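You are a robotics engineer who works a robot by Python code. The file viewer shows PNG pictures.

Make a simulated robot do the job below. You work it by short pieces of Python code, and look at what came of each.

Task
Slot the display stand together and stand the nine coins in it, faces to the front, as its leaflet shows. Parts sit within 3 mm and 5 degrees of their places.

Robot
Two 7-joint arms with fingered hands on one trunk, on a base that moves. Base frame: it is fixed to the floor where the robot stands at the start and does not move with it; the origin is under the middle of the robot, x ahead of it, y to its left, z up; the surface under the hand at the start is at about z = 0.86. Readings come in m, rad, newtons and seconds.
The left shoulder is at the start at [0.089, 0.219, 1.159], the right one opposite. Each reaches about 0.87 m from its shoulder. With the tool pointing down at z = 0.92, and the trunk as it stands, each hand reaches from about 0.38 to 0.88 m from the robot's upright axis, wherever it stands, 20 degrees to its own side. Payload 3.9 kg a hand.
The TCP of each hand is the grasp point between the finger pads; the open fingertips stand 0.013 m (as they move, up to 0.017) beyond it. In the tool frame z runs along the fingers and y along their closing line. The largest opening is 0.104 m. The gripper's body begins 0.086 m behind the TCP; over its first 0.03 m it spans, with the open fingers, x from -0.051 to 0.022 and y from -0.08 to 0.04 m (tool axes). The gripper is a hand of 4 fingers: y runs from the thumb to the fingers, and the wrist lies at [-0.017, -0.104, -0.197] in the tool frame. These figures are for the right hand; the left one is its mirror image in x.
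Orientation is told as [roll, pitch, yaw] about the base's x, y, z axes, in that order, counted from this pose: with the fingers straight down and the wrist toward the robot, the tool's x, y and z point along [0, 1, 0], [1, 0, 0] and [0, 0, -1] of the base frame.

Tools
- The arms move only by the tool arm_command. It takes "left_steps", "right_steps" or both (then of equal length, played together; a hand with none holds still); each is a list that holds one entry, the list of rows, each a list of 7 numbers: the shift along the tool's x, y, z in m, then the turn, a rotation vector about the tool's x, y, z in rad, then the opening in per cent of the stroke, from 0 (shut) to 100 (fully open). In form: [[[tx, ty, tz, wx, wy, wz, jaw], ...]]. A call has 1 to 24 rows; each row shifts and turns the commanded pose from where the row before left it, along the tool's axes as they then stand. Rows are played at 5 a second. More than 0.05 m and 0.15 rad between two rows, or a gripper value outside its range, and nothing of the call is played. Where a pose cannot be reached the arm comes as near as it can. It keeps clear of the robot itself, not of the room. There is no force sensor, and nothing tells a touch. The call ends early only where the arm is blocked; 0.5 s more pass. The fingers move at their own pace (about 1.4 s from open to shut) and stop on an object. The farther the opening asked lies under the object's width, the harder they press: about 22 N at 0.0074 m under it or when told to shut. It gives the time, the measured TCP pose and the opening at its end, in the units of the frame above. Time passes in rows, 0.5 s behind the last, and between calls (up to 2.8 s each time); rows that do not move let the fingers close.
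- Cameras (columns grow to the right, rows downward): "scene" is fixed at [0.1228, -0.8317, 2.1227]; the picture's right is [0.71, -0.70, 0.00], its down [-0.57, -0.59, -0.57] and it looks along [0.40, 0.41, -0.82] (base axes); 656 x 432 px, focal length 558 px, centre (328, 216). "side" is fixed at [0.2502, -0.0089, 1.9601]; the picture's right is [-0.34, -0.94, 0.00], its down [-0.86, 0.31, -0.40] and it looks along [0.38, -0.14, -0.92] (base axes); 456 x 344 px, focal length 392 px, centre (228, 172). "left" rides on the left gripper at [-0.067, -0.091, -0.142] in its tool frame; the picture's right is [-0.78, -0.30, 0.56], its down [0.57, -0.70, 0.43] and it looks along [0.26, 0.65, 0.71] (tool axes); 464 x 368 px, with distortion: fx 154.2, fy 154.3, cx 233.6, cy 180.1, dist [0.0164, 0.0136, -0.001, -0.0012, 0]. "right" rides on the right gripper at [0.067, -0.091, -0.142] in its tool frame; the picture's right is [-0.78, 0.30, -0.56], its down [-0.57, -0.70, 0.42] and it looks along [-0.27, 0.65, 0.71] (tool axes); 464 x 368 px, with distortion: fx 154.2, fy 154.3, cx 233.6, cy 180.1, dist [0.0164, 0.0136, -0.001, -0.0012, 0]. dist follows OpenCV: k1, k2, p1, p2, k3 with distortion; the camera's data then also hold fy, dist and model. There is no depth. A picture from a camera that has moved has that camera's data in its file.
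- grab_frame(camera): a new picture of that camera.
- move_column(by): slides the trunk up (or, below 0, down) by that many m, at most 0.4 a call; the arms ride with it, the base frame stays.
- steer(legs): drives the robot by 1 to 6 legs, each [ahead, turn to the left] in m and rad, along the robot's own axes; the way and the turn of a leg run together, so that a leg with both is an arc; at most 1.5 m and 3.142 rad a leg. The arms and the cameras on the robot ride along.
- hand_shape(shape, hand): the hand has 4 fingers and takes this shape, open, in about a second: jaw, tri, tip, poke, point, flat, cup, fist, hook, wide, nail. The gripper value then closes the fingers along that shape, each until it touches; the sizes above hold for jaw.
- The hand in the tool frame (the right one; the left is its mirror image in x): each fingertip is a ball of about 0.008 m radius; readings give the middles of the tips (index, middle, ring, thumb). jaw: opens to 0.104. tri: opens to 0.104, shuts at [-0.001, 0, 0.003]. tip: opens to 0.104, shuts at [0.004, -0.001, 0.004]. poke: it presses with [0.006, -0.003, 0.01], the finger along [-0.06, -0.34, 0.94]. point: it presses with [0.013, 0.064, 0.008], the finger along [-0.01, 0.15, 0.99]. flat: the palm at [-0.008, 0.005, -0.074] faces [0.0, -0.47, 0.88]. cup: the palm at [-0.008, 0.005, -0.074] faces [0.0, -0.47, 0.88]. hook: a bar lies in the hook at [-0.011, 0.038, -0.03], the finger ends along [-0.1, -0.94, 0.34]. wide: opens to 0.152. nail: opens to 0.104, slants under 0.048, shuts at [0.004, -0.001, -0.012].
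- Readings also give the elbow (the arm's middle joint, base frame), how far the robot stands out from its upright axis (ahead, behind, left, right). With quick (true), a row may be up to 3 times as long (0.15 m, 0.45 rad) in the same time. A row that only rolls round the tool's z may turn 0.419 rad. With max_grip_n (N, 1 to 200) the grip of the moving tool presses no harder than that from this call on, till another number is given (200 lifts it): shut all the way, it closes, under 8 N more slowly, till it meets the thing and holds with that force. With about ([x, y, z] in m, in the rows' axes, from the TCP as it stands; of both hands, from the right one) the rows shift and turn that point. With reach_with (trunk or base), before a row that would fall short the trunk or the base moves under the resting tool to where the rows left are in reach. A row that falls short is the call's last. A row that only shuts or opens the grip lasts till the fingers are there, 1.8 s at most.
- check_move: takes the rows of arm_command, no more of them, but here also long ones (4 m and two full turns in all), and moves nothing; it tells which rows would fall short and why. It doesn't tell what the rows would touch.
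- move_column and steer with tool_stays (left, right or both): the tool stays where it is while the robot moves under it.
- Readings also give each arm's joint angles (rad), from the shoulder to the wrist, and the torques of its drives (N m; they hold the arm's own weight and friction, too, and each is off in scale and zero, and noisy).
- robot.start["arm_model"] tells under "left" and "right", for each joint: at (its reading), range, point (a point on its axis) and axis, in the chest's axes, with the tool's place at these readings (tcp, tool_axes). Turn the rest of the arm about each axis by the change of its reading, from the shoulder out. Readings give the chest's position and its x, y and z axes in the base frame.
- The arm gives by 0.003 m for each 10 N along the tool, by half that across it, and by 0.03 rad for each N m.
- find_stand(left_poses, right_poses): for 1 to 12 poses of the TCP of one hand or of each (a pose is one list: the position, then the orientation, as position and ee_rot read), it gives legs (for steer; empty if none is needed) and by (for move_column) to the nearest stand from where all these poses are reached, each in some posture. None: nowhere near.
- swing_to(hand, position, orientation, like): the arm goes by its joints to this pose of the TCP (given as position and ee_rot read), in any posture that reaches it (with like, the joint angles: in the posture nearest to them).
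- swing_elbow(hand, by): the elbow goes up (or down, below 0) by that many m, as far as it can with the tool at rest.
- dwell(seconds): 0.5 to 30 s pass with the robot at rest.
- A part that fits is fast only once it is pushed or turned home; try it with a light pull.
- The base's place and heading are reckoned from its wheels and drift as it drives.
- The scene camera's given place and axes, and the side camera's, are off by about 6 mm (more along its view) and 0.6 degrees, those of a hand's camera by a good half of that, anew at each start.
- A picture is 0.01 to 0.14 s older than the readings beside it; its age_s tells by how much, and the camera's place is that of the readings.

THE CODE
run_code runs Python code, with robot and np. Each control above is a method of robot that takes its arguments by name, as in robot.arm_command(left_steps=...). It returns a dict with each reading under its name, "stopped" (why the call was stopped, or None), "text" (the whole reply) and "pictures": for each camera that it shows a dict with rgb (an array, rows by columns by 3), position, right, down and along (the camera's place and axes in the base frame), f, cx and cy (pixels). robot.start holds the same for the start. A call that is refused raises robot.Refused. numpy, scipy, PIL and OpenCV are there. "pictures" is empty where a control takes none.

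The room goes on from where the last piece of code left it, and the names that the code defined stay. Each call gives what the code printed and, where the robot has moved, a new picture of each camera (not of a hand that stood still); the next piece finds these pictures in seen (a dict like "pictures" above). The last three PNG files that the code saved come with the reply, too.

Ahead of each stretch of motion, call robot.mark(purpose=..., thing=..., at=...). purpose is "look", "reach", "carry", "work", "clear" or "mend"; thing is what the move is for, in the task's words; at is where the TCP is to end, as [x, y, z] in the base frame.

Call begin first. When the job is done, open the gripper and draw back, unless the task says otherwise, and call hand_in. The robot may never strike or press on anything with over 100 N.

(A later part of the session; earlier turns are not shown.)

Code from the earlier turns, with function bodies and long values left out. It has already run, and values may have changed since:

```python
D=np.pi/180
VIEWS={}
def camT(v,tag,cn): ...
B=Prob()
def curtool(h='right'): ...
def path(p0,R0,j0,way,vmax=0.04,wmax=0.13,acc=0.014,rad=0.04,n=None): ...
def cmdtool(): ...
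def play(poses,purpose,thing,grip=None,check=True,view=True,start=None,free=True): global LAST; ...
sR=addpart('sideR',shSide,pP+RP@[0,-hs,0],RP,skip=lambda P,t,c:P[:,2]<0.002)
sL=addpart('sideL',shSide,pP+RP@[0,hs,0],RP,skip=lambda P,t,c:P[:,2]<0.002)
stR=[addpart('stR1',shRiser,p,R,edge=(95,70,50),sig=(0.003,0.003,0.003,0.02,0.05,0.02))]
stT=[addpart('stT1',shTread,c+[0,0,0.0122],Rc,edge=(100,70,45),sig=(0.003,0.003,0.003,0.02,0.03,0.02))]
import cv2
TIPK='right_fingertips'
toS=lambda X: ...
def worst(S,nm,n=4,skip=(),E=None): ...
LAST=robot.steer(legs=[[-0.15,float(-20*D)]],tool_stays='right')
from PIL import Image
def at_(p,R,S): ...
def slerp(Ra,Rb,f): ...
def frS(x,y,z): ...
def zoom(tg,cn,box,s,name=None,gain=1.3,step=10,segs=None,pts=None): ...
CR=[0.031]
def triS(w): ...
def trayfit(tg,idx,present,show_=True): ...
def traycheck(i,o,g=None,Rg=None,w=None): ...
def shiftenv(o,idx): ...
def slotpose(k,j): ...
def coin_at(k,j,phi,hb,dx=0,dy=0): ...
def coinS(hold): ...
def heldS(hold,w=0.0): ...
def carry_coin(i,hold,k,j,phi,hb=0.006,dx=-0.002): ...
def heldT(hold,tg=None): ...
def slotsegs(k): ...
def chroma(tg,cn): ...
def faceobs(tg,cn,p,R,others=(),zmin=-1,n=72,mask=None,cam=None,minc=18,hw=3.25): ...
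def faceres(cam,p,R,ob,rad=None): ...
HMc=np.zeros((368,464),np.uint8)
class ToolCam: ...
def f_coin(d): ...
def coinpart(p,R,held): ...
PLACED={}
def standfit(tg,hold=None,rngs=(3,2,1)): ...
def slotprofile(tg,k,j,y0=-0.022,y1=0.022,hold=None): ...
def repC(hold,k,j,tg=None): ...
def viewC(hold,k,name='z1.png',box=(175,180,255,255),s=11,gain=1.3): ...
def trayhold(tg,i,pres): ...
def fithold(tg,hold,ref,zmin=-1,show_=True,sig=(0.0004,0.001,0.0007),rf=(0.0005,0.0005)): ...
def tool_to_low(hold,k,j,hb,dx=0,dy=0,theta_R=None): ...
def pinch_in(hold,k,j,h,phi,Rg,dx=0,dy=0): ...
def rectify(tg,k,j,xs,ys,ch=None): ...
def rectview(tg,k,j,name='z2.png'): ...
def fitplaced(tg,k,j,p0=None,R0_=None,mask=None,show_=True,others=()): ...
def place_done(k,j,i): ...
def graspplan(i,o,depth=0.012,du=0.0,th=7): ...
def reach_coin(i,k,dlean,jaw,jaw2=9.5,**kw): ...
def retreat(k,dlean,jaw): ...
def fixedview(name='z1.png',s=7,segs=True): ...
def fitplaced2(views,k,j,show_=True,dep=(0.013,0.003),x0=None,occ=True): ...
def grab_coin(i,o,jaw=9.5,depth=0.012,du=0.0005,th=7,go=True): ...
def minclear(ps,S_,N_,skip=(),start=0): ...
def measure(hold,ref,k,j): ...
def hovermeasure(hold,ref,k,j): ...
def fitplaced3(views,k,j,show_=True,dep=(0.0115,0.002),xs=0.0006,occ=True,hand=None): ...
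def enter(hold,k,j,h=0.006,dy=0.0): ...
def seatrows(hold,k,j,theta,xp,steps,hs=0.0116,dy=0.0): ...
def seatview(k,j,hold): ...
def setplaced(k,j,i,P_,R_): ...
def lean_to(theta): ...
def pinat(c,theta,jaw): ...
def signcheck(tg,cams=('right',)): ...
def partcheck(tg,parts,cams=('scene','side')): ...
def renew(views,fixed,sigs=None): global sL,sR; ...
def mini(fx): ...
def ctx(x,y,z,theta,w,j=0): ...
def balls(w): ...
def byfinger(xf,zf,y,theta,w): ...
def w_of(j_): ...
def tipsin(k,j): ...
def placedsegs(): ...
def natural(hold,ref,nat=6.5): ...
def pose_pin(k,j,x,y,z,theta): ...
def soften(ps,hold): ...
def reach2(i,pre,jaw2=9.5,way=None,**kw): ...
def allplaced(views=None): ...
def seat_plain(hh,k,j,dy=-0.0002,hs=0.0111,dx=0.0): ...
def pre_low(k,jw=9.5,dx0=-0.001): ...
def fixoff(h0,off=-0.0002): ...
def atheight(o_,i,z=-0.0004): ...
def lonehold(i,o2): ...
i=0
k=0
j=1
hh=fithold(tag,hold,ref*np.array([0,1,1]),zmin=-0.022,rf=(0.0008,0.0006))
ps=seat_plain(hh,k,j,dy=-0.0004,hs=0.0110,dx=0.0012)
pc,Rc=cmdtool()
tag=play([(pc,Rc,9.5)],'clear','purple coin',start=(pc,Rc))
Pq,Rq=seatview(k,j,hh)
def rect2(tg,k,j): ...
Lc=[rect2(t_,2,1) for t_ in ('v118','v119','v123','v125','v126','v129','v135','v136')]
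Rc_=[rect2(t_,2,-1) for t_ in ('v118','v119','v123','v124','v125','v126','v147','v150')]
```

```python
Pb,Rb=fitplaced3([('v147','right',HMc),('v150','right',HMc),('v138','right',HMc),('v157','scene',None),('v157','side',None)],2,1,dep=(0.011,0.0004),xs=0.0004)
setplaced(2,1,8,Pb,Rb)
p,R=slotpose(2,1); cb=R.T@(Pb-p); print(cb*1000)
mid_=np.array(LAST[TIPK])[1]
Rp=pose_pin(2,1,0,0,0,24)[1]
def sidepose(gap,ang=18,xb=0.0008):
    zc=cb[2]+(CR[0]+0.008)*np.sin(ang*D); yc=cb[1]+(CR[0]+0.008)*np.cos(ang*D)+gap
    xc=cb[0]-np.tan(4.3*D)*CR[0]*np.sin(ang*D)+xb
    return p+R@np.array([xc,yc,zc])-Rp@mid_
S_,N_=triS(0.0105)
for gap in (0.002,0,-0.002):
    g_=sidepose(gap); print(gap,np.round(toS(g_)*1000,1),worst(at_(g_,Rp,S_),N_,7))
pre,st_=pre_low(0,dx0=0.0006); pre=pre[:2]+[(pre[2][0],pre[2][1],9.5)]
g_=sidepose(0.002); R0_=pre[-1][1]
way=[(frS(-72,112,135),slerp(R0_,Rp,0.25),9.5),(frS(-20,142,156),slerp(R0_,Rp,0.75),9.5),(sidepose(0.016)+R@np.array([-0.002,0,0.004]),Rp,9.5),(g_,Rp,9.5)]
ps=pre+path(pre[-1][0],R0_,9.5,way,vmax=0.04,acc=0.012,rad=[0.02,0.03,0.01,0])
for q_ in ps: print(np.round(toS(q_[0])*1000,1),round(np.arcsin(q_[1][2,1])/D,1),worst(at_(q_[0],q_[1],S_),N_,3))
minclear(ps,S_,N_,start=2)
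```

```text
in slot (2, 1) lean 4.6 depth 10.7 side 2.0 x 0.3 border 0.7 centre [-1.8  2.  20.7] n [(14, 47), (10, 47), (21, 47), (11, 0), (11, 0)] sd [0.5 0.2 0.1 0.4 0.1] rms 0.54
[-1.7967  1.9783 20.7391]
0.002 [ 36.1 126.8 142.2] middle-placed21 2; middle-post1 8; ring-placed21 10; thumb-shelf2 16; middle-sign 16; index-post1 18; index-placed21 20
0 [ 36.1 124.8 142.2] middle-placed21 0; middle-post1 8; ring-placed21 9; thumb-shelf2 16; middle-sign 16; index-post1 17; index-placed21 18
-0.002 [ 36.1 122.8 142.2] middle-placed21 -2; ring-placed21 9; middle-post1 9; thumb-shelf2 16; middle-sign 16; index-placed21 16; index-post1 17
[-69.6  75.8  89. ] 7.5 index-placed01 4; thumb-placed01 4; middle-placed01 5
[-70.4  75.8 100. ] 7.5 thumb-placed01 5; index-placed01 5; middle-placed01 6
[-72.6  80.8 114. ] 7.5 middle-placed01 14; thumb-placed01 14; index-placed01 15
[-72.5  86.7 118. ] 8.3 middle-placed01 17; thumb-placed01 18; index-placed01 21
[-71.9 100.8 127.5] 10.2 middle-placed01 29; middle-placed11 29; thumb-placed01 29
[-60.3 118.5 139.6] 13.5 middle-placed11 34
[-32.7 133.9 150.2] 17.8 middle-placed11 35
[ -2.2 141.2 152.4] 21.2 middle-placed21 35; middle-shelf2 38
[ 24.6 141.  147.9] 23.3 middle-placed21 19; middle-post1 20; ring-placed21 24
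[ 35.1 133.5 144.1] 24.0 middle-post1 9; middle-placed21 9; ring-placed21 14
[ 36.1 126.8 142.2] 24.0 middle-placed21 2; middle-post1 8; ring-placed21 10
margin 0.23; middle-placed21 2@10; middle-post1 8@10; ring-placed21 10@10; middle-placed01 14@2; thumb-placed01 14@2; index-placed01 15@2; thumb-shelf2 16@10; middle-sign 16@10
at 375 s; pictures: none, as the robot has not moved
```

```python
Rp=pose_pin(2,1,0,0,0,27)[1]
g_=sidepose(0.0025)
way=[(frS(-72,112,135),slerp(R0_,Rp,0.25),9.5),(frS(-20,142,156),slerp(R0_,Rp,0.75),9.5),(sidepose(0.016)+R@np.array([-0.002,0,0.004]),Rp,9.5),(g_,Rp,9.5)]
ps=pre+path(pre[-1][0],R0_,9.5,way,vmax=0.04,acc=0.012,rad=[0.02,0.03,0.01,0])
minclear(ps,S_,N_,start=2)
tag=play(ps,'mend','blue coin',start=st_)
standfit(tag,None)
def midgap():
    tp,tR=curtool(); m_=R.T@(tp+tR@np.array(LAST[TIPK])[1]-p)
    print('middle tip in slot frame',np.round(m_*1000,1),'gap to the rim %.1f'%((np.hypot(m_[1]-cb[1],m_[2]-cb[2])-CR[0]-0.008)*1000)); return m_
m_=midgap()
for (kk,jj) in ((2,1),(0,1)):
    try: fitplaced3([(tag,'scene',None),(tag,'side',None)],kk,jj,dep=(0.0113,0.0005))
    except Exception as e: print(kk,jj,e)
a_=zoom(tag,'right',(200,170,310,280),8); b_=zoom(tag,'right',(200,170,310,280),8,segs=placedsegs()+slotsegs(2))
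Image.fromarray(np.hstack([a_,b_])).save('z2.png')
Image.fromarray(np.hstack([zoom(tag,'scene',(360,220,420,280),14),zoom(tag,'side',(295,85,355,145),14)])).save('z1.png')
```

```text
margin 0.22; middle-placed21 2@10; ring-placed21 10@10; middle-post1 10@10; middle-placed01 14@2; thumb-shelf2 14@10; thumb-placed01 14@2; index-placed01 15@2; middle-sign 18@10
t 377.9 stopped None pos [0.703, -0.4097, 1.0181] rpy [ -0.3 -26.8  -9.2] w 0.0081 
 q [0.079, 0.738, -0.033, 1.99, 0.14, -1.011, 0.696] elbow [0.2111, -0.4724, 1.0135] chest z 1.2236 
 tau [9.28, 6.11, 7.82, 7.55, -1.7, 0.58, 0.09] 
 tips [[0.0085, 0.012, 0.0045], [-0.0111, 0.0132, 0.0042], [-0.0306, -0.0065, -0.0535], [-0.0009, -0.0128, 0.0027]]
["right joints allow a turn about the tool's z of: [3.316, -4.014]"]
v164 11 rows; off goal mm [0.86 2.61 0.8 ] deg [0.05 0.17 0.59]
d_v164right [-1.63 -1.77 -0.07  2.36 -1.4  -0.76] sd [0.06 0.08 0.19 1.08 0.67 0.29]
middle tip in slot frame [-3.2 42.6 32.1] gap to the rim 2.6
in slot (2, 1) lean 4.6 depth 11.3 side 1.1 x -0.1 border 0.6 centre [-2.2  1.1 20.1] n [(11, 0), (0, 0)] sd [0.9 0.5 1.2 0.6 0.4] rms 0.44
in slot (0, 1) lean 0.2 depth 11.3 side -0.1 x -0.1 border 0.6 centre [-0.2 -0.1 20.2] n [(11, 0), (0, 0)] sd [0.9 0.5 1.2 0.6 0.4] rms 0.35
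at 378 s; pictures: scene, right, side, z2.png, z1.png
```

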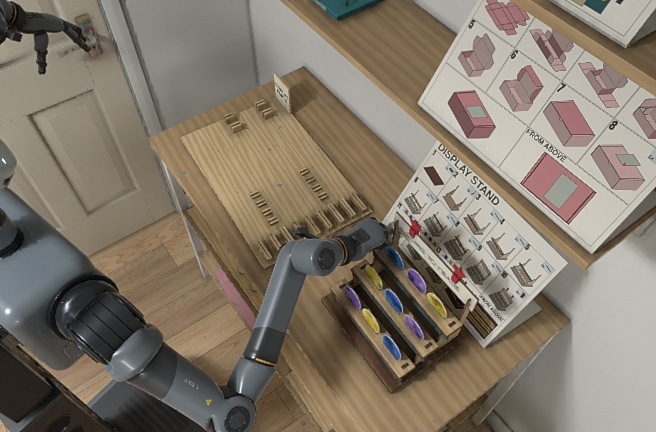

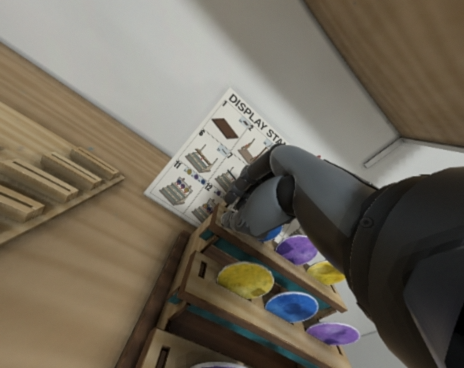

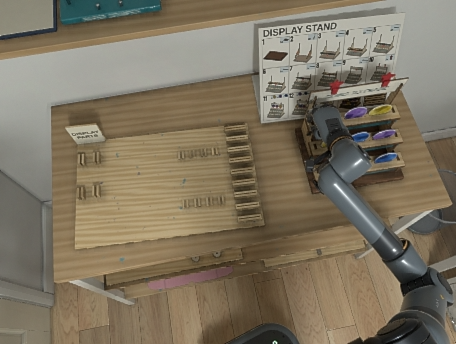

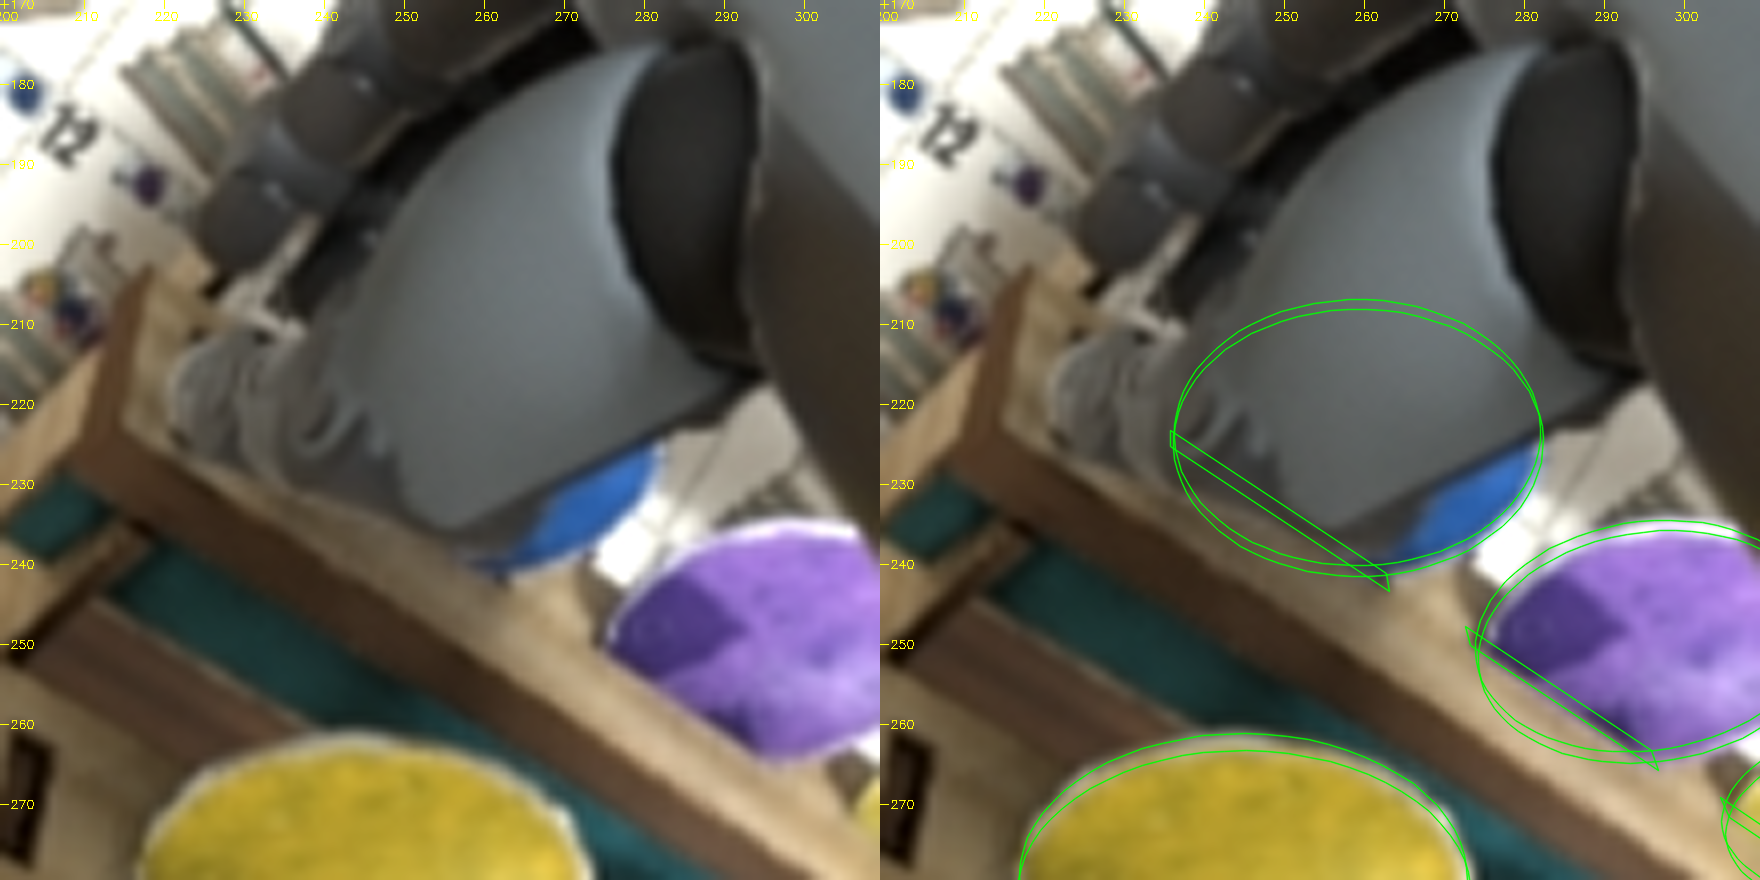

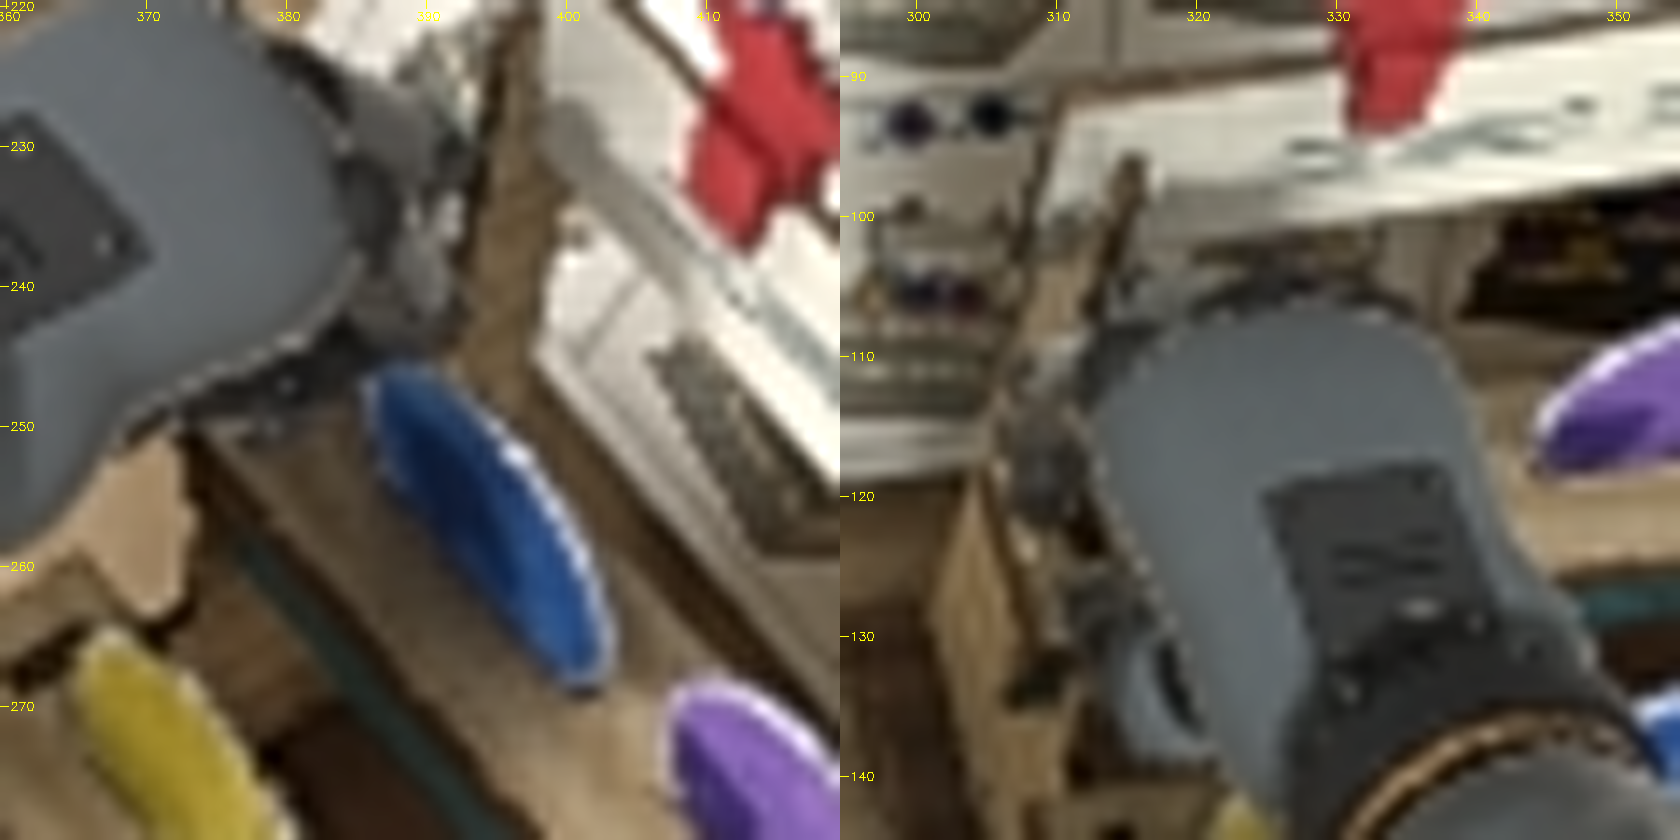

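```python
def shiftbetween(t0,t1,box=(392,252,406,271),cn='scene'):
    from scipy.ndimage import map_coordinates as mc
    A=VIEWS[t0][cn].img.astype(float) if hasattr(VIEWS[t0][cn],'img') else None
    return A
def bluecentroid(tg,box=(383,242,406,271)):
    im=VIEWS[tg]['scene'].img.astype(float)[box[1]:box[3],box[0]:box[2]]
    w_=np.clip(((im[...,2]-im[...,0])/(im.sum(2)+30)-0.02)/0.15,0,1)
    yy,xx=np.mgrid[box[1]:box[3],box[0]:box[2]]
    return np.array([(w_*xx).sum(),(w_*yy).sum()])/w_.sum(),w_.sum()
cam_=camT(B.v,tag,'scene'); J_=np.array([cam_.proj(np.array([Pb+R@d_*0.001]))[0]-cam_.proj(np.array([Pb]))[0] for d_ in np.eye(3)]).T if True else None
print('px per mm',np.round(J_,3))
for t_ in ('v151','v157','v163','v164'): print(t_,bluecentroid(t_)); fitplaced3([(t_,'scene',None)],2,1,dep=(0.0113,0.0005))
```

```text
px per mm [[ 0.338 -0.269  0.046]
 [-0.208 -0.306 -0.223]]
Traceback (most recent call last):
  File "code351", line 12, in <module>
    for t_ in ('v151','v157','v163','v164'): print(t_,bluecentroid(t_)); fitplaced3([(t_,'scene',None)],2,1,dep=(0.0113,0.0005))
                                                      ~~~~~~~~~~~~^^^^
  File "code351", line 6, in bluecentroid
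    im=VIEWS[tg]['scene'].img.astype(float)[box[1]:box[3],box[0]:box[2]]
       ~~~~~^^^^
KeyError: 'v151'
at 378 s; pictures: none, as the robot has not moved
```

```python
print(list(VIEWS)[-3:])
def bluecentroid(tg,box=(383,242,406,271)):
    im=VIEWS[(tg,'scene')].img.astype(float)[box[1]:box[3],box[0]:box[2]] if (tg,'scene') in VIEWS else VIEWS[tg+'scene'].img.astype(float)[box[1]:box[3],box[0]:box[2]]
    w_=np.clip(((im[...,2]-im[...,0])/(im.sum(2)+30)-0.02)/0.15,0,1)
    yy,xx=np.mgrid[box[1]:box[3],box[0]:box[2]]
    return np.round([(w_*xx).sum()/w_.sum(),(w_*yy).sum()/w_.sum(),w_.sum()],2)
for t_ in ('v151','v157','v163','v164'): print(t_,bluecentroid(t_),end=' '); fitplaced3([(t_,'scene',None)],2,1,dep=(0.0113,0.0005))
```

```text
[('v164', 'scene'), ('v164', 'side'), ('v164', 'right')]
v151 [394.25 256.62 161.54] in slot (2, 1) lean 4.3 depth 11.3 side 2.3 x -0.1 border 0.6 centre [-2.   2.3 20.2] n [(11, 0)] sd [0.9 0.5 1.  0.6 0.4] rms 0.25
v157 [394.15 256.74 162.71] in slot (2, 1) lean 4.3 depth 11.3 side 2.2 x -0.1 border 0.6 centre [-2.   2.2 20.2] n [(11, 0)] sd [0.9 0.5 1.  0.6 0.4] rms 0.25
v163 [394.21 256.65 160.77] in slot (2, 1) lean 4.4 depth 11.3 side 2.2 x -0.1 border 0.6 centre [-2.1  2.2 20.2] n [(11, 0)] sd [0.9 0.5 1.  0.6 0.4] rms 0.26
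v164 [394.26 256.55 160.64] in slot (2, 1) lean 4.6 depth 11.3 side 1.1 x -0.1 border 0.6 centre [-2.2  1.1 20.1] n [(11, 0)] sd [0.9 0.5 1.2 0.6 0.4] rms 0.44
at 378 s; pictures: none, as the robot has not moved
```

```python
tp,tR=curtool(); p,R=slotpose(2,1)
ps=[(tp+R@np.array(d_)/1000,tR,9.5) for d_ in ([1.0,-2.0,0],[1.0,-3.5,0],[1.0,-4.6,0])]
tag=play(ps,'mend','blue coin')
standfit(tag,None); m_=midgap()
print(bluecentroid(tag)); fitplaced3([(tag,'scene',None)],2,1,dep=(0.0113,0.0005))
a_=zoom(tag,'right',(230,200,310,260),10); b_=zoom(tag,'right',(230,200,310,260),10,segs=placedsegs()+slotsegs(2))
Image.fromarray(np.hstack([a_,b_])).save('z2.png')
Image.fromarray(np.hstack([zoom(t_,'scene',(378,235,414,275),20) for t_ in ('v164',tag)])).save('z1.png')
```

```text
t 379.0 stopped None pos [0.7038, -0.4144, 1.0198] rpy [ -0.4 -26.8  -9.1] w 0.0081 
 q [0.075, 0.745, -0.023, 1.983, 0.152, -1.004, 0.688] elbow [0.2081, -0.4746, 1.0131] chest z 1.2236 
 tau [9.27, 6.13, 8.01, 7.26, -1.72, 0.64, 0.07] 
 tips [[0.0085, 0.012, 0.0045], [-0.0111, 0.0132, 0.0042], [-0.0306, -0.0065, -0.0535], [-0.0009, -0.0128, 0.0027]]
["right joints allow a turn about the tool's z of: [3.316, -3.84]"]
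v165 3 rows; off goal mm [3.85 1.33 0.08] deg [-0.07 -0.07  0.12]
d_v165right [-1.51 -1.45 -2.16  2.41 -0.43 -1.14] sd [0.05 0.07 0.18 1.01 0.64 0.27]
middle tip in slot frame [-1.3 37.7 32.7] gap to the rim -1.9
[394.58 257.04 155.79]
in slot (2, 1) lean 4.9 depth 11.3 side 0.9 x -0.1 border 0.6 centre [-2.3  0.9 20.2] n [(9, 0)] sd [0.9 0.5 1.4 0.6 0.4] rms 0.23
at 379 s; pictures: scene, right, side, z2.png, z1.png
```

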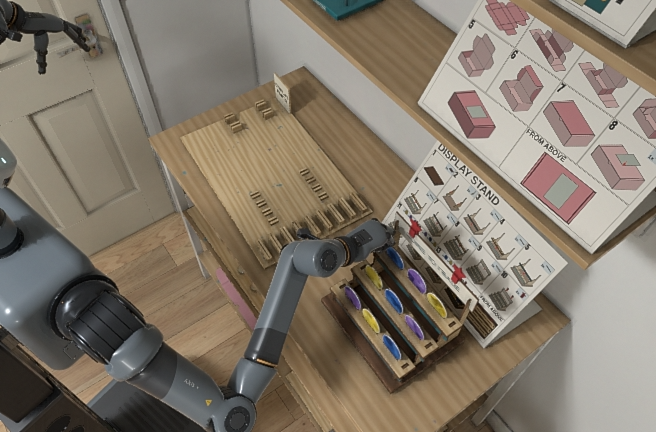

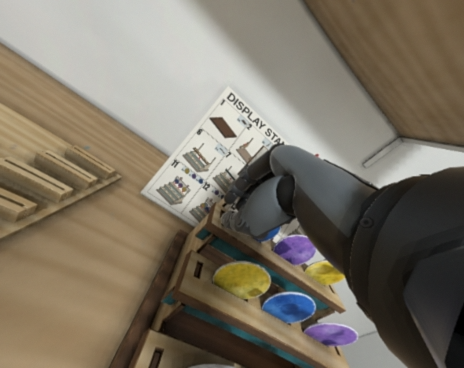

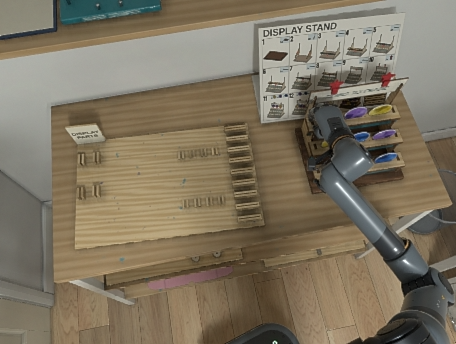

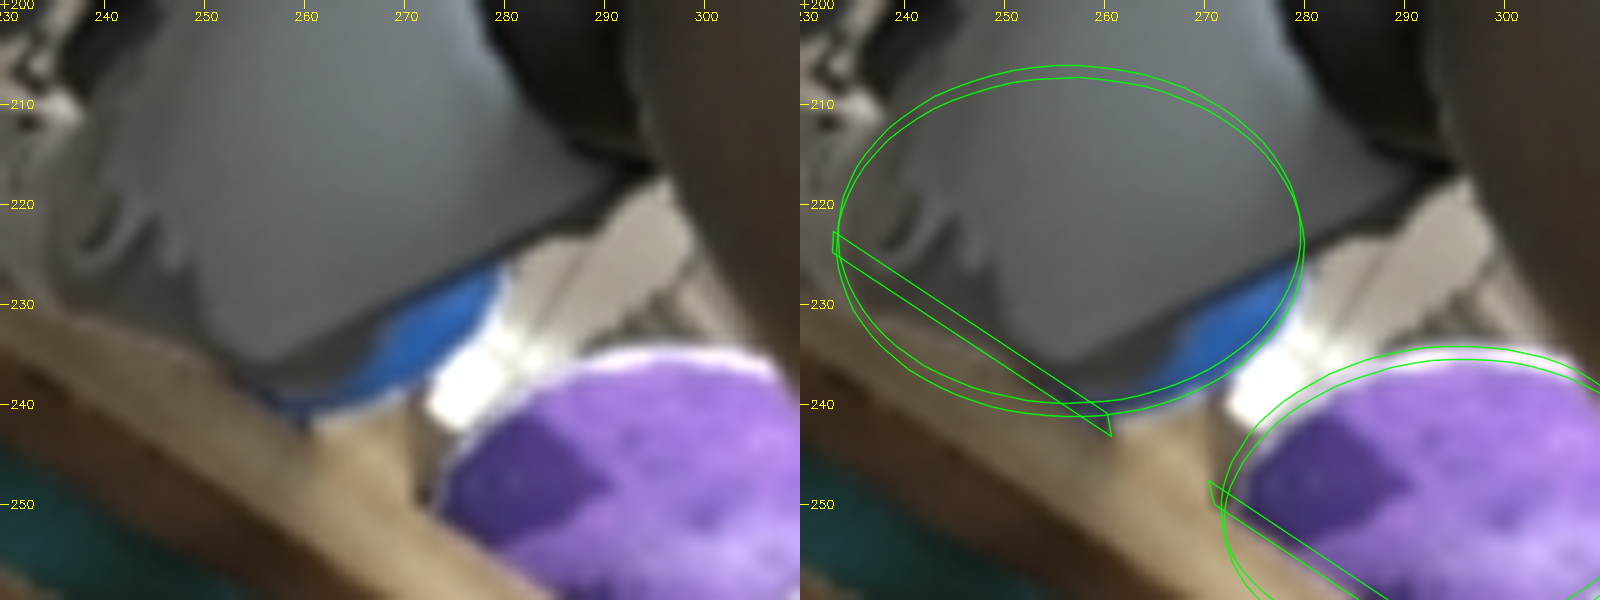

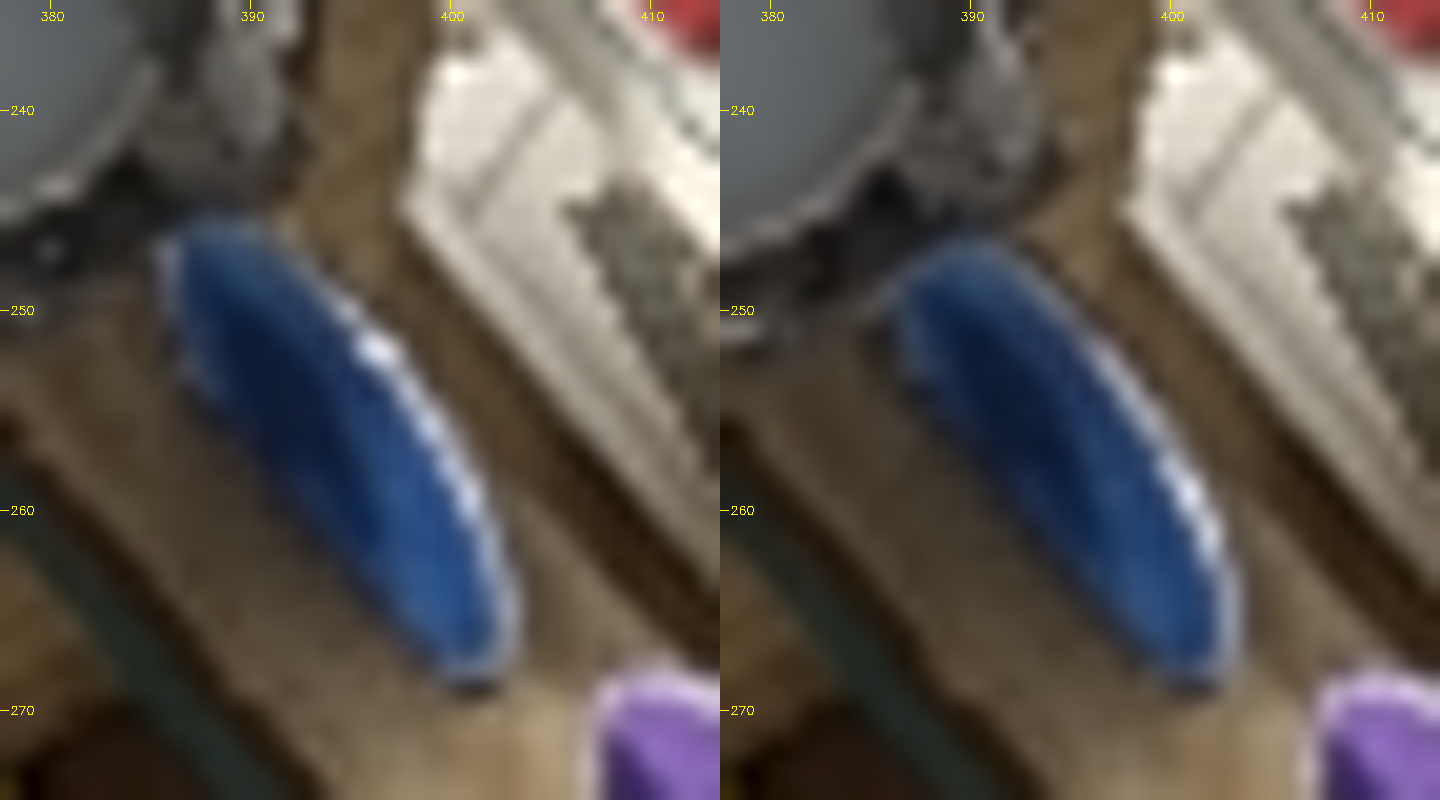

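```python
tp,tR=cmdtool(); st_=(tp,tR)
Re=pose_pin(2,1,0,0,0,12)[1]
pre=[(tp+R@np.array([-0.0005,0.006,0.0005]),tR,9.5)]
way=[(frS(22,160,152),tR,9.5),(frS(-8,215,180),slerp(tR,Re,0.45),25),(frS(-40,295,205),Re,100)]
ps=pre+path(pre[0][0],tR,9.5,way,vmax=0.04,acc=0.012,rad=[0.02,0.03,0])
for q_ in ps:
    S_,N_=triS(w_of(q_[2])); print(np.round(toS(q_[0])*1000,1),round(np.arcsin(q_[1][2,1])/D,1),round(q_[2]),worst(at_(q_[0],q_[1],S_),N_,3))
minclear(ps[-3:],*triS(0.104))
print({k_:v_ for k_,v_ in LAST.items() if k_.startswith('left') and ('width' in k_ or 'open' in k_ or 'pos' in k_ or 'jaw' in k_)})
```

```text
[ 36.4 128.7 141.9] 27.0 10 middle-placed21 4; middle-post1 10; ring-placed21 11
[ 33.2 135.7 144.2] 27.0 10 middle-placed21 11; middle-post1 13; ring-placed21 16
[ 25.3 152.7 149.8] 26.9 10 middle-post1 26; middle-sign 29; middle-placed21 30
[ 12.  178.3 161.3] 24.7 15 
[ -4.4 209.4 176.4] 21.0 23 
[-19.  242.6 188.6] 17.4 51 
[-30.1 270.4 197.3] 14.5 77 
[-37.1 287.8 202.8] 12.7 93 
[-40. 295. 205.] 12.0 100 
margin 0.32; 
{'left_position': [0.4365, 0.405, 1.229], 'left_width': 0.1039}
at 379 s; pictures: none, as the robot has not moved
```

```python
tag=play(ps,'clear','display stand',start=st_,grip=200)
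print(bluecentroid(tag))
allplaced()
partcheck(tag,[sL,sR]+list(stT)+list(stR))
Image.fromarray(np.hstack([zoom(tag,'scene',(310,205,490,400),5),zoom(tag,'side',(250,5,430,200),5)])).save('z1.png')
fixedview('z2.png')
```

```text
t 381.4 stopped None pos [0.6563, -0.2325, 1.0826] rpy [  0.1 -11.8  -9.7] w 0.0727 
 q [0.501, 0.592, -0.33, 2.128, 0.159, -1.738, 0.841] elbow [0.3201, -0.4045, 1.0304] chest z 1.2234 
 tau [12.1, 3.44, 7.06, 5.69, -1.5, 0.49, -0.01] 
 tips [[0.0112, 0.0427, 0.0036], [-0.0108, 0.0428, 0.005], [-0.0306, -0.0065, -0.0535], [0.0009, -0.0442, 0.0035]]
["right joints allow a turn about the tool's z of: [0.524, -4.189]"]
v166 9 rows; off goal mm [ 1.63  1.19 -0.08] deg [0.12 0.08 0.15]
[394.18 256.71 159.43]
in slot (2, 0) lean 0.9 depth 11.3 side -0.5 x -0.2 border 0.6 centre [-0.6 -0.5 20.3] n [(11, 0), (10, 0)] sd [0.9 0.5 0.8 0.6 0.4] rms 0.34
in slot (2, -1) lean 5.2 depth 11.3 side 2.0 x -0.5 border 0.6 centre [-2.8  2.  20.2] n [(11, 0), (11, 0)] sd [1.  0.5 0.9 0.8 0.4] rms 0.58
in slot (2, 1) lean 4.5 depth 11.2 side 1.7 x -0.2 border 0.6 centre [-2.2  1.7 20.2] n [(11, 0), (11, 0)] sd [0.8 0.5 0.8 0.6 0.4] rms 0.27
in slot (1, -1) lean 4.7 depth 11.3 side -0.5 x -0.2 border 0.6 centre [-2.4 -0.5 20.2] n [(11, 0), (10, 0)] sd [0.8 0.5 0.9 0.7 0.4] rms 0.39
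in slot (1, 0) lean -0.2 depth 11.2 side 0.7 x -0.1 border 0.6 centre [-0.   0.7 20.3] n [(11, 0), (11, 0)] sd [0.9 0.5 0.7 0.6 0.4] rms 0.24
in slot (1, 1) lean 0.4 depth 11.3 side 1.6 x -0.3 border 0.6 centre [-0.4  1.6 20.3] n [(11, 0), (11, 0)] sd [0.9 0.5 0.8 0.7 0.4] rms 0.45
in slot (0, -1) lean -0.2 depth 11.2 side 0.3 x -0.1 border 0.6 centre [-0.   0.3 20.3] n [(11, 0), (10, 0)] sd [0.8 0.5 0.9 0.6 0.4] rms 0.28
in slot (0, 0) lean 0.5 depth 11.3 side 1.2 x -0.3 border 0.6 centre [-0.5  1.2 20.3] n [(10, 0), (11, 0)] sd [0.9 0.5 1.  0.7 0.4] rms 0.50
in slot (0, 1) lean 0.0 depth 11.3 side -0.3 x -0.2 border 0.6 centre [-0.2 -0.3 20.3] n [(11, 0), (11, 0)] sd [0.9 0.5 0.9 0.6 0.4] rms 0.37
v166 sideL [-0.3  0.3] 0.00; sideR [-0.2  0.6] -0.38; stT1 [0.2 0.4] -0.10; stT2 [-0.   0.5] -0.02; stT3 [0.1 0.5] -0.11; stR1 [-0.3  0.4] -0.27; stR2 [-0.   0.1] -0.01; stR3 [-0.1  0. ] -0.01; stS [-0.2  0.7] -0.06
at 382 s; pictures: scene, right, side, z1.png, z2.png
```

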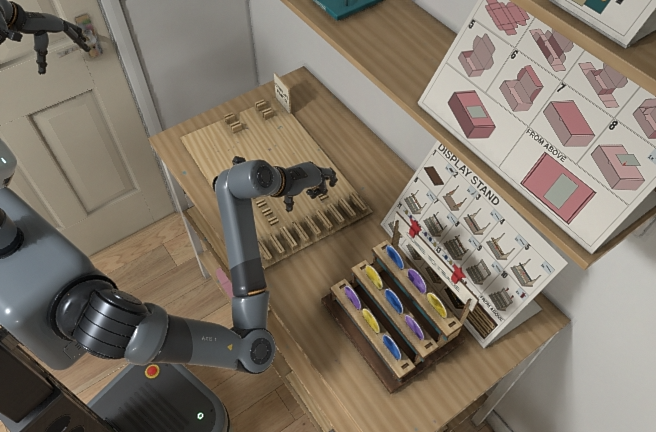

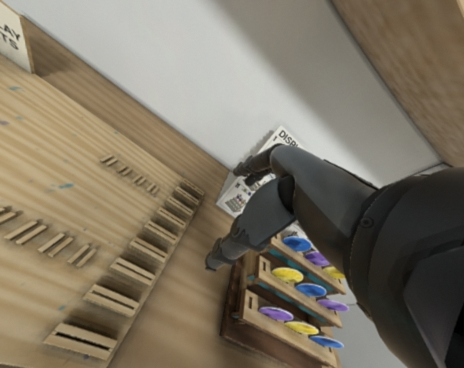

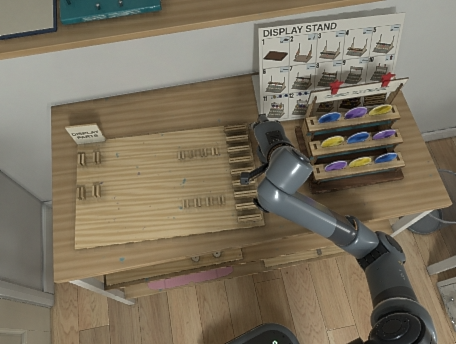

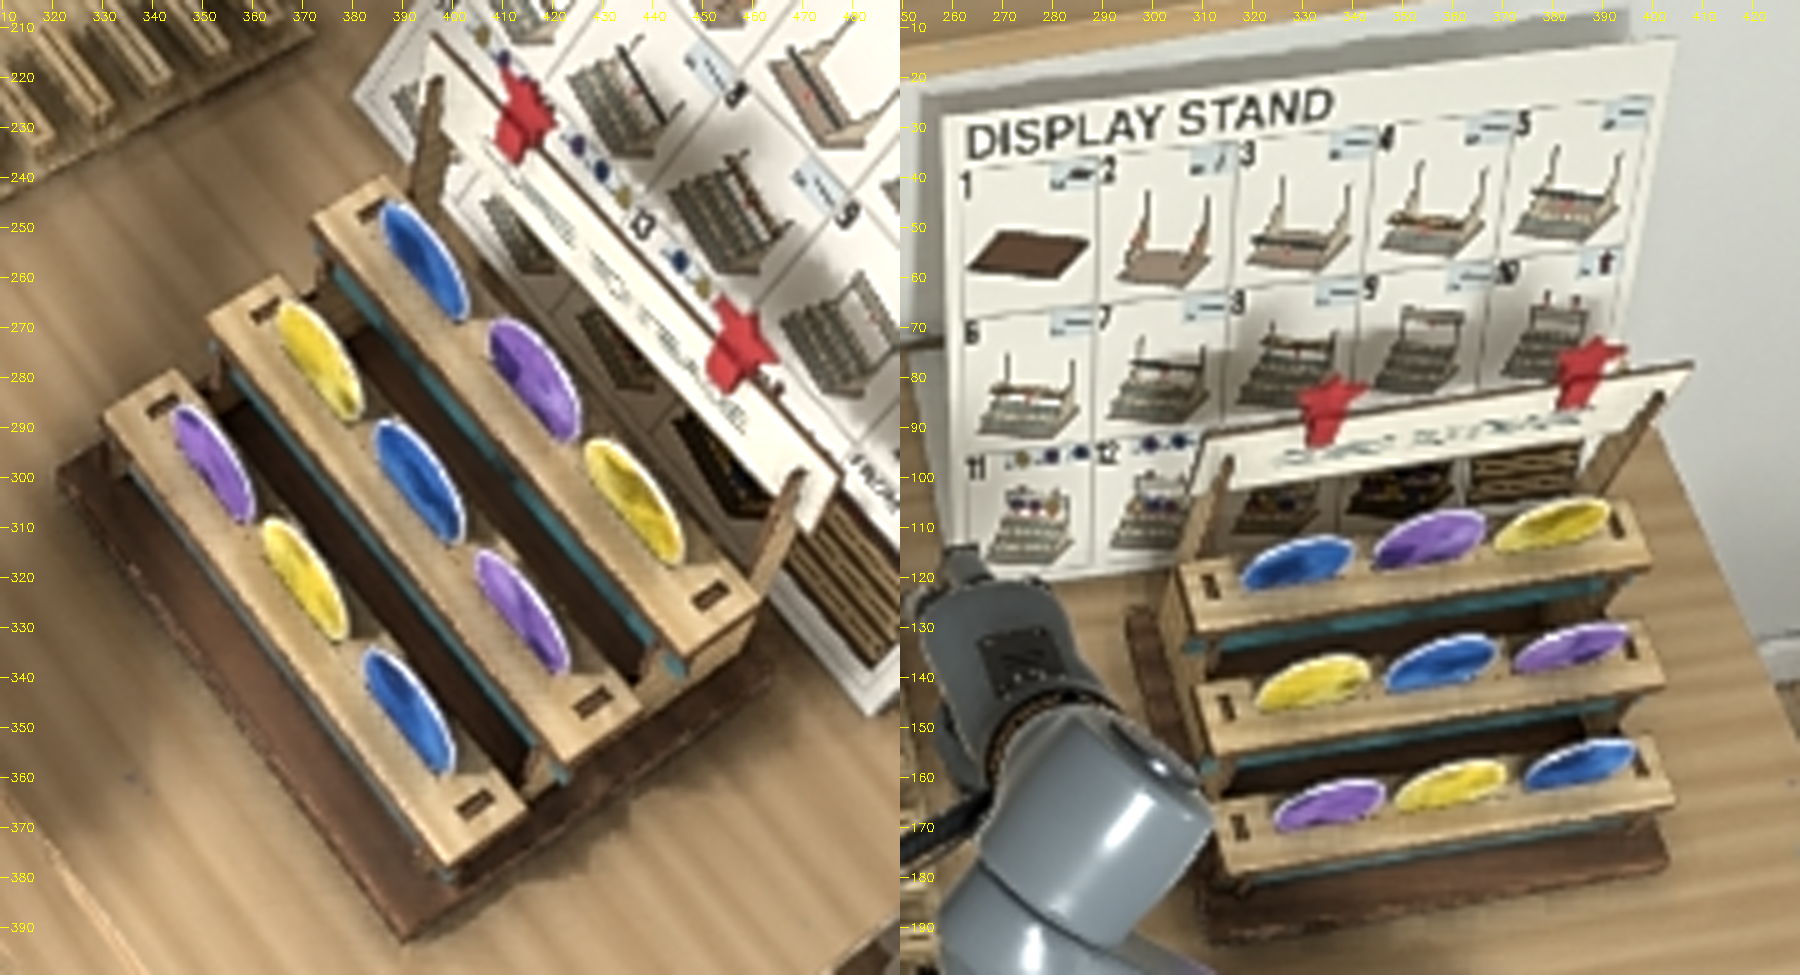

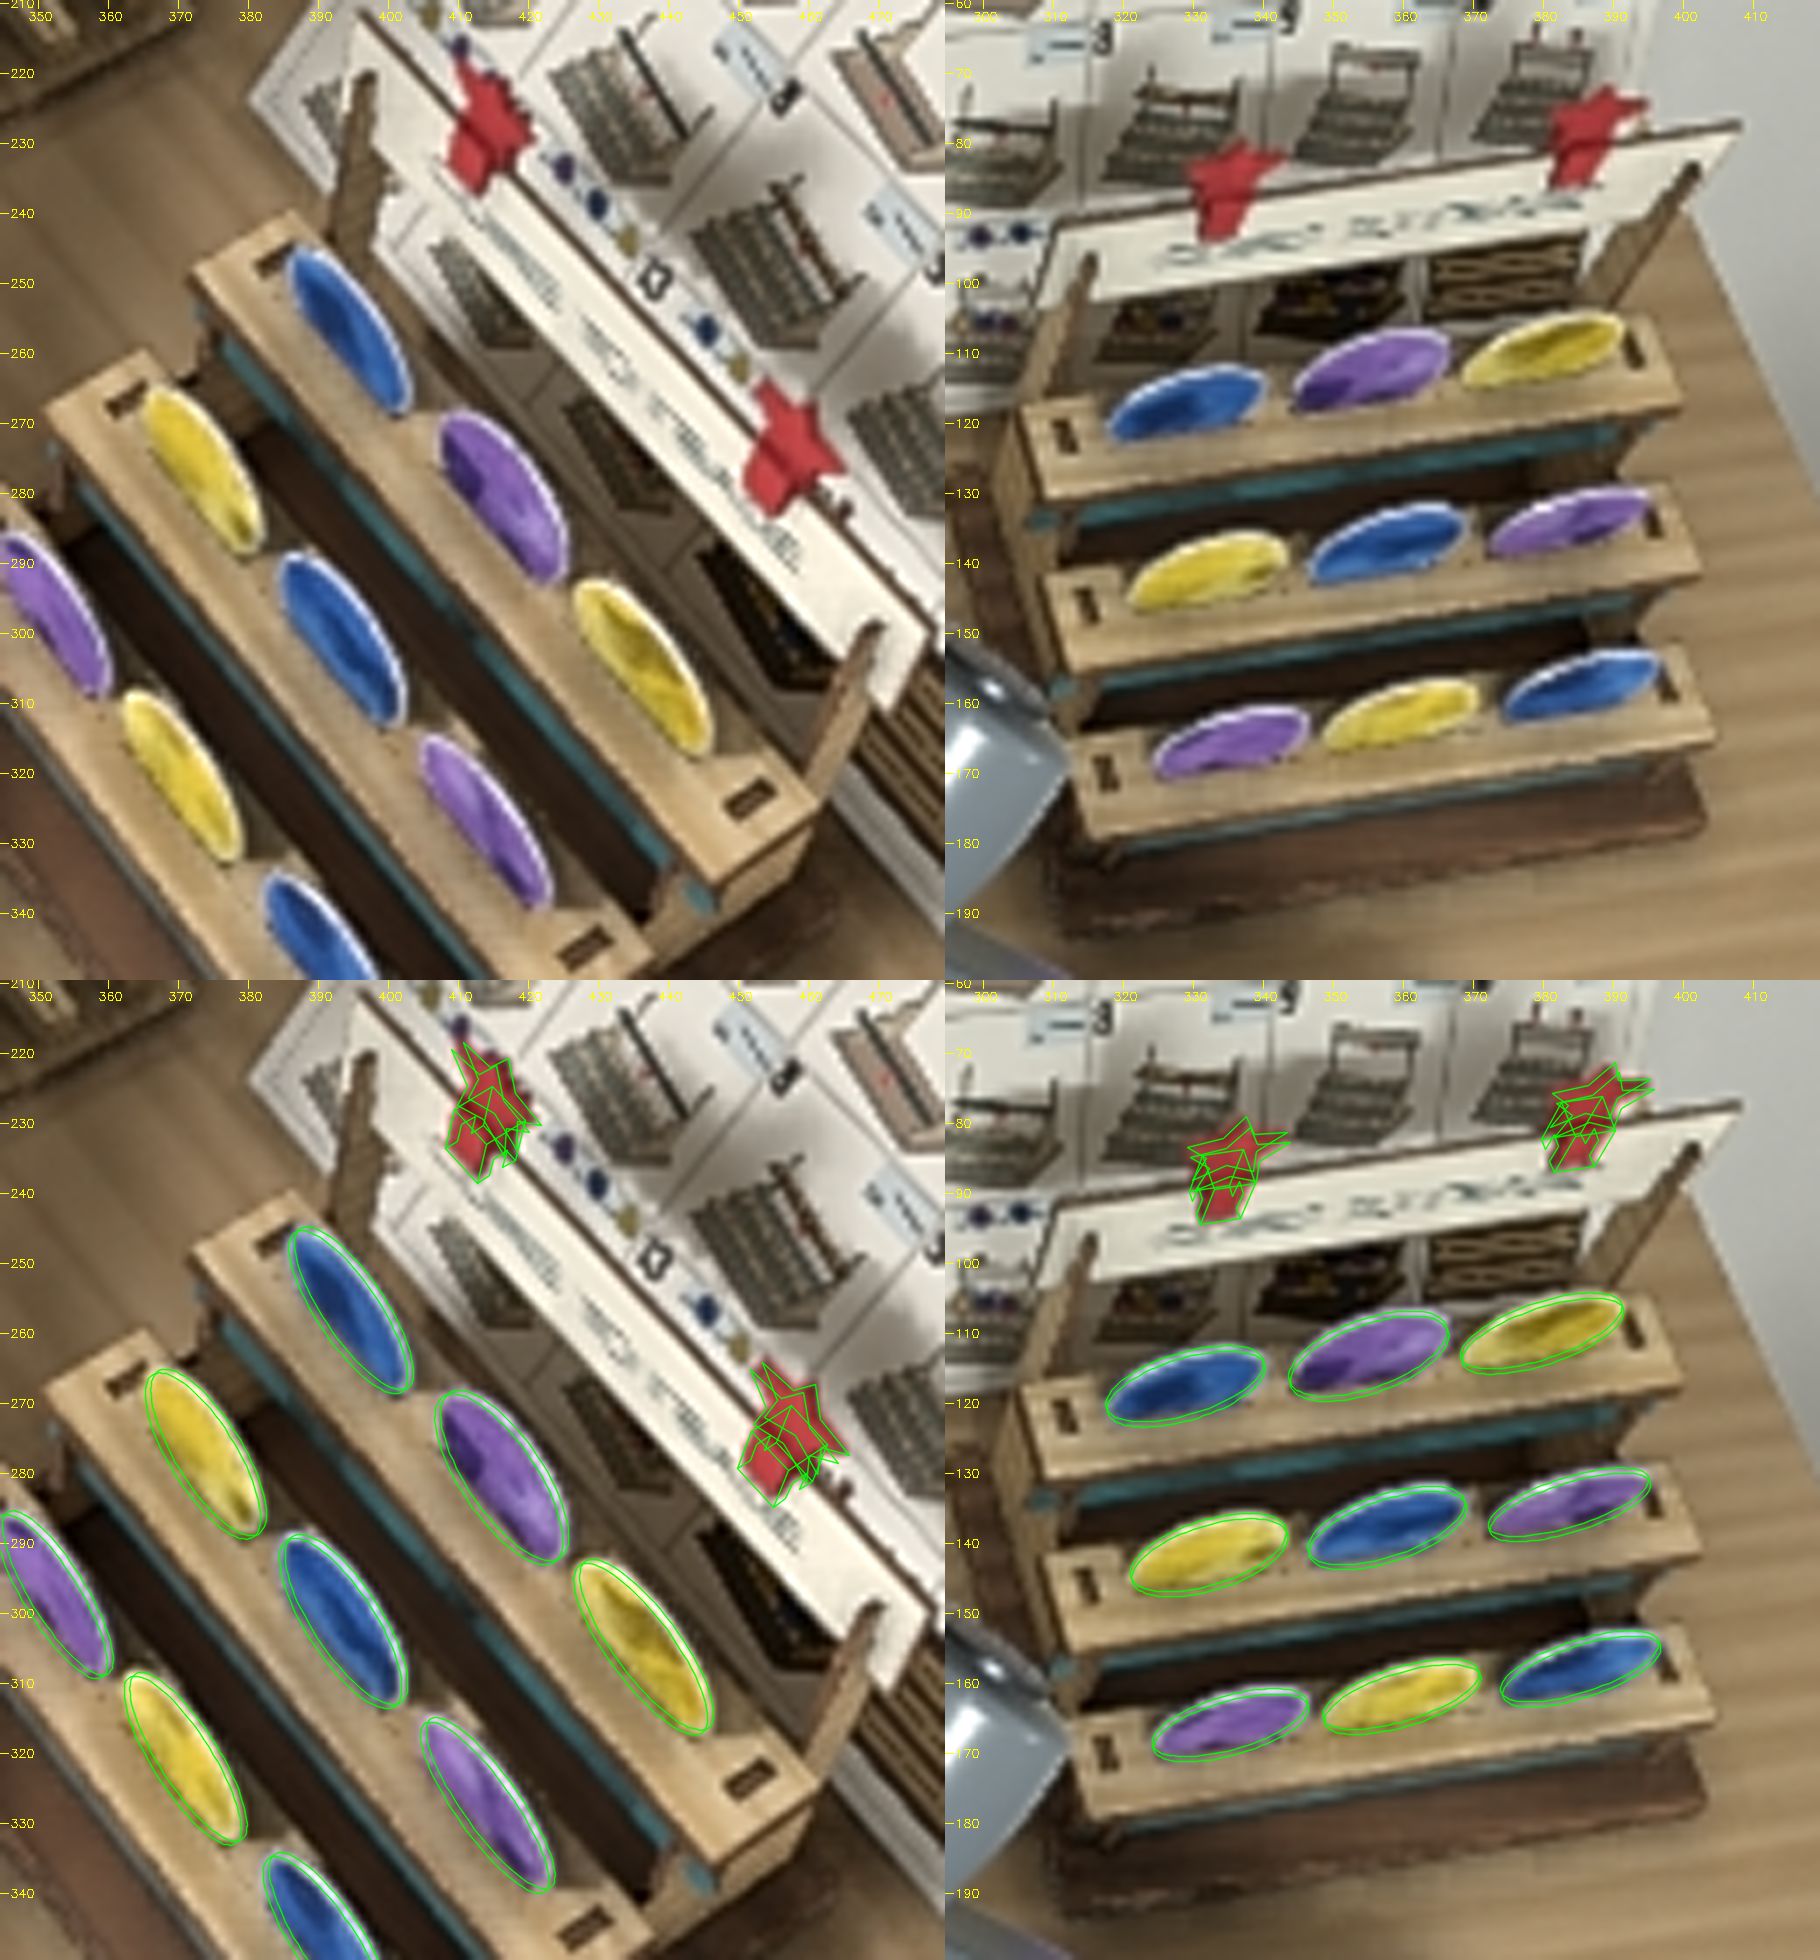

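```python
fitplaced3([(tag,'right',None)],2,1,dep=(0.011,0.0004),xs=0.0004)
p,R=slotpose(2,1); TH=33
S_,N_=triS(w_of(9.5))
for z_ in (66,58,50,45,40.5):
    g_,Rg_=pose_pin(2,1,-4.0-(z_-40.5)*0.04,2.0,z_,TH); print(z_,worst(at_(g_,Rg_,S_),N_,5))
g_,Rg_=pose_pin(2,1,-1.5,0,43.5,TH); print('lifted',worst(at_(g_,Rg_,triS(0.0)[0]),triS(0.0)[1],3,skip=('placed21',)))
g_,Rg_=pose_pin(2,1,-2.2,0,40.5,TH); print('release',worst(at_(g_,Rg_,triS(w_of(7))[0]),triS(w_of(7))[1],3,skip=('placed21',)))
tp,tR=cmdtool(); st_=(tp,tR)
gh,Rh=pose_pin(2,1,-5.5,2.0,64,TH)
way=[(frS(-12,215,200),slerp(tR,Rh,0.45),30),(pose_pin(2,1,-28,45,76,TH)[0],Rh,9.5),(gh,Rh,9.5)]
ps=path(tp,tR,100,way,vmax=0.04,acc=0.012,rad=[0.03,0.02,0])
for q_ in ps:
    S2,N2=triS(w_of(min(100,q_[2]+25))); print(np.round(toS(q_[0])*1000,1),round(np.arcsin(q_[1][2,1])/D,1),round(q_[2]),worst(at_(q_[0],q_[1],S2),N2,2),'|',worst(at_(q_[0],q_[1],S_),N_,2))
```

```text
in slot (2, 1) lean 2.3 depth 11.0 side 3.9 x 0.1 border 0.5 centre [-0.9  3.9 20.5] n [(21, 47)] sd [0.7 0.4 0.6 0.4 0.3] rms 0.77
66 thumb-placed21 5; middle-clipL 6; middle-sign 12; middle-starL 12; index-clipL 13
58 thumb-placed21 3; middle-clipL 6; middle-placed21 9; index-placed21 9; middle-sign 12
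50 thumb-placed21 3; middle-placed21 4; index-placed21 4; middle-clipL 7; middle-sign 11
45 middle-placed21 2; index-placed21 2; thumb-placed21 3; middle-clipL 7; middle-sign 11
40.5 index-placed21 2; middle-placed21 2; thumb-placed21 4; middle-clipL 8; middle-sign 11
lifted middle-clipL 9; middle-sign 13; middle-starL 16
release middle-clipL 7; middle-sign 10; middle-starL 14
[-37.2 287.4 204.3] 12.9 93  | 
[-30.7 268.7 203.2] 15.1 77  | 
[-20.4 239.1 201.4] 18.6 51  | 
[ -7.5 202.6 198.5] 23.0 27  | 
[  5.5 166.2 194.7] 27.4 19 middle-sign 38 | 
[ 18.7 130.  190.5] 31.8 11 middle-post1 23; middle-sign 26 | middle-post1 32; middle-sign 37
[ 31.6 102.1 184.4] 33.0 10 middle-clipL 12; index-post1 14 | middle-placed21 19; middle-clipL 22
[ 40.5  85.1 179.7] 33.0 10 middle-clipL -1; middle-starL 5 | thumb-placed21 9; middle-clipL 10
[ 44.2  78.1 177.7] 33.0 10 middle-clipL -4; middle-sign 1 | thumb-placed21 5; middle-clipL 7
at 382 s; pictures: none, as the robot has not moved
```

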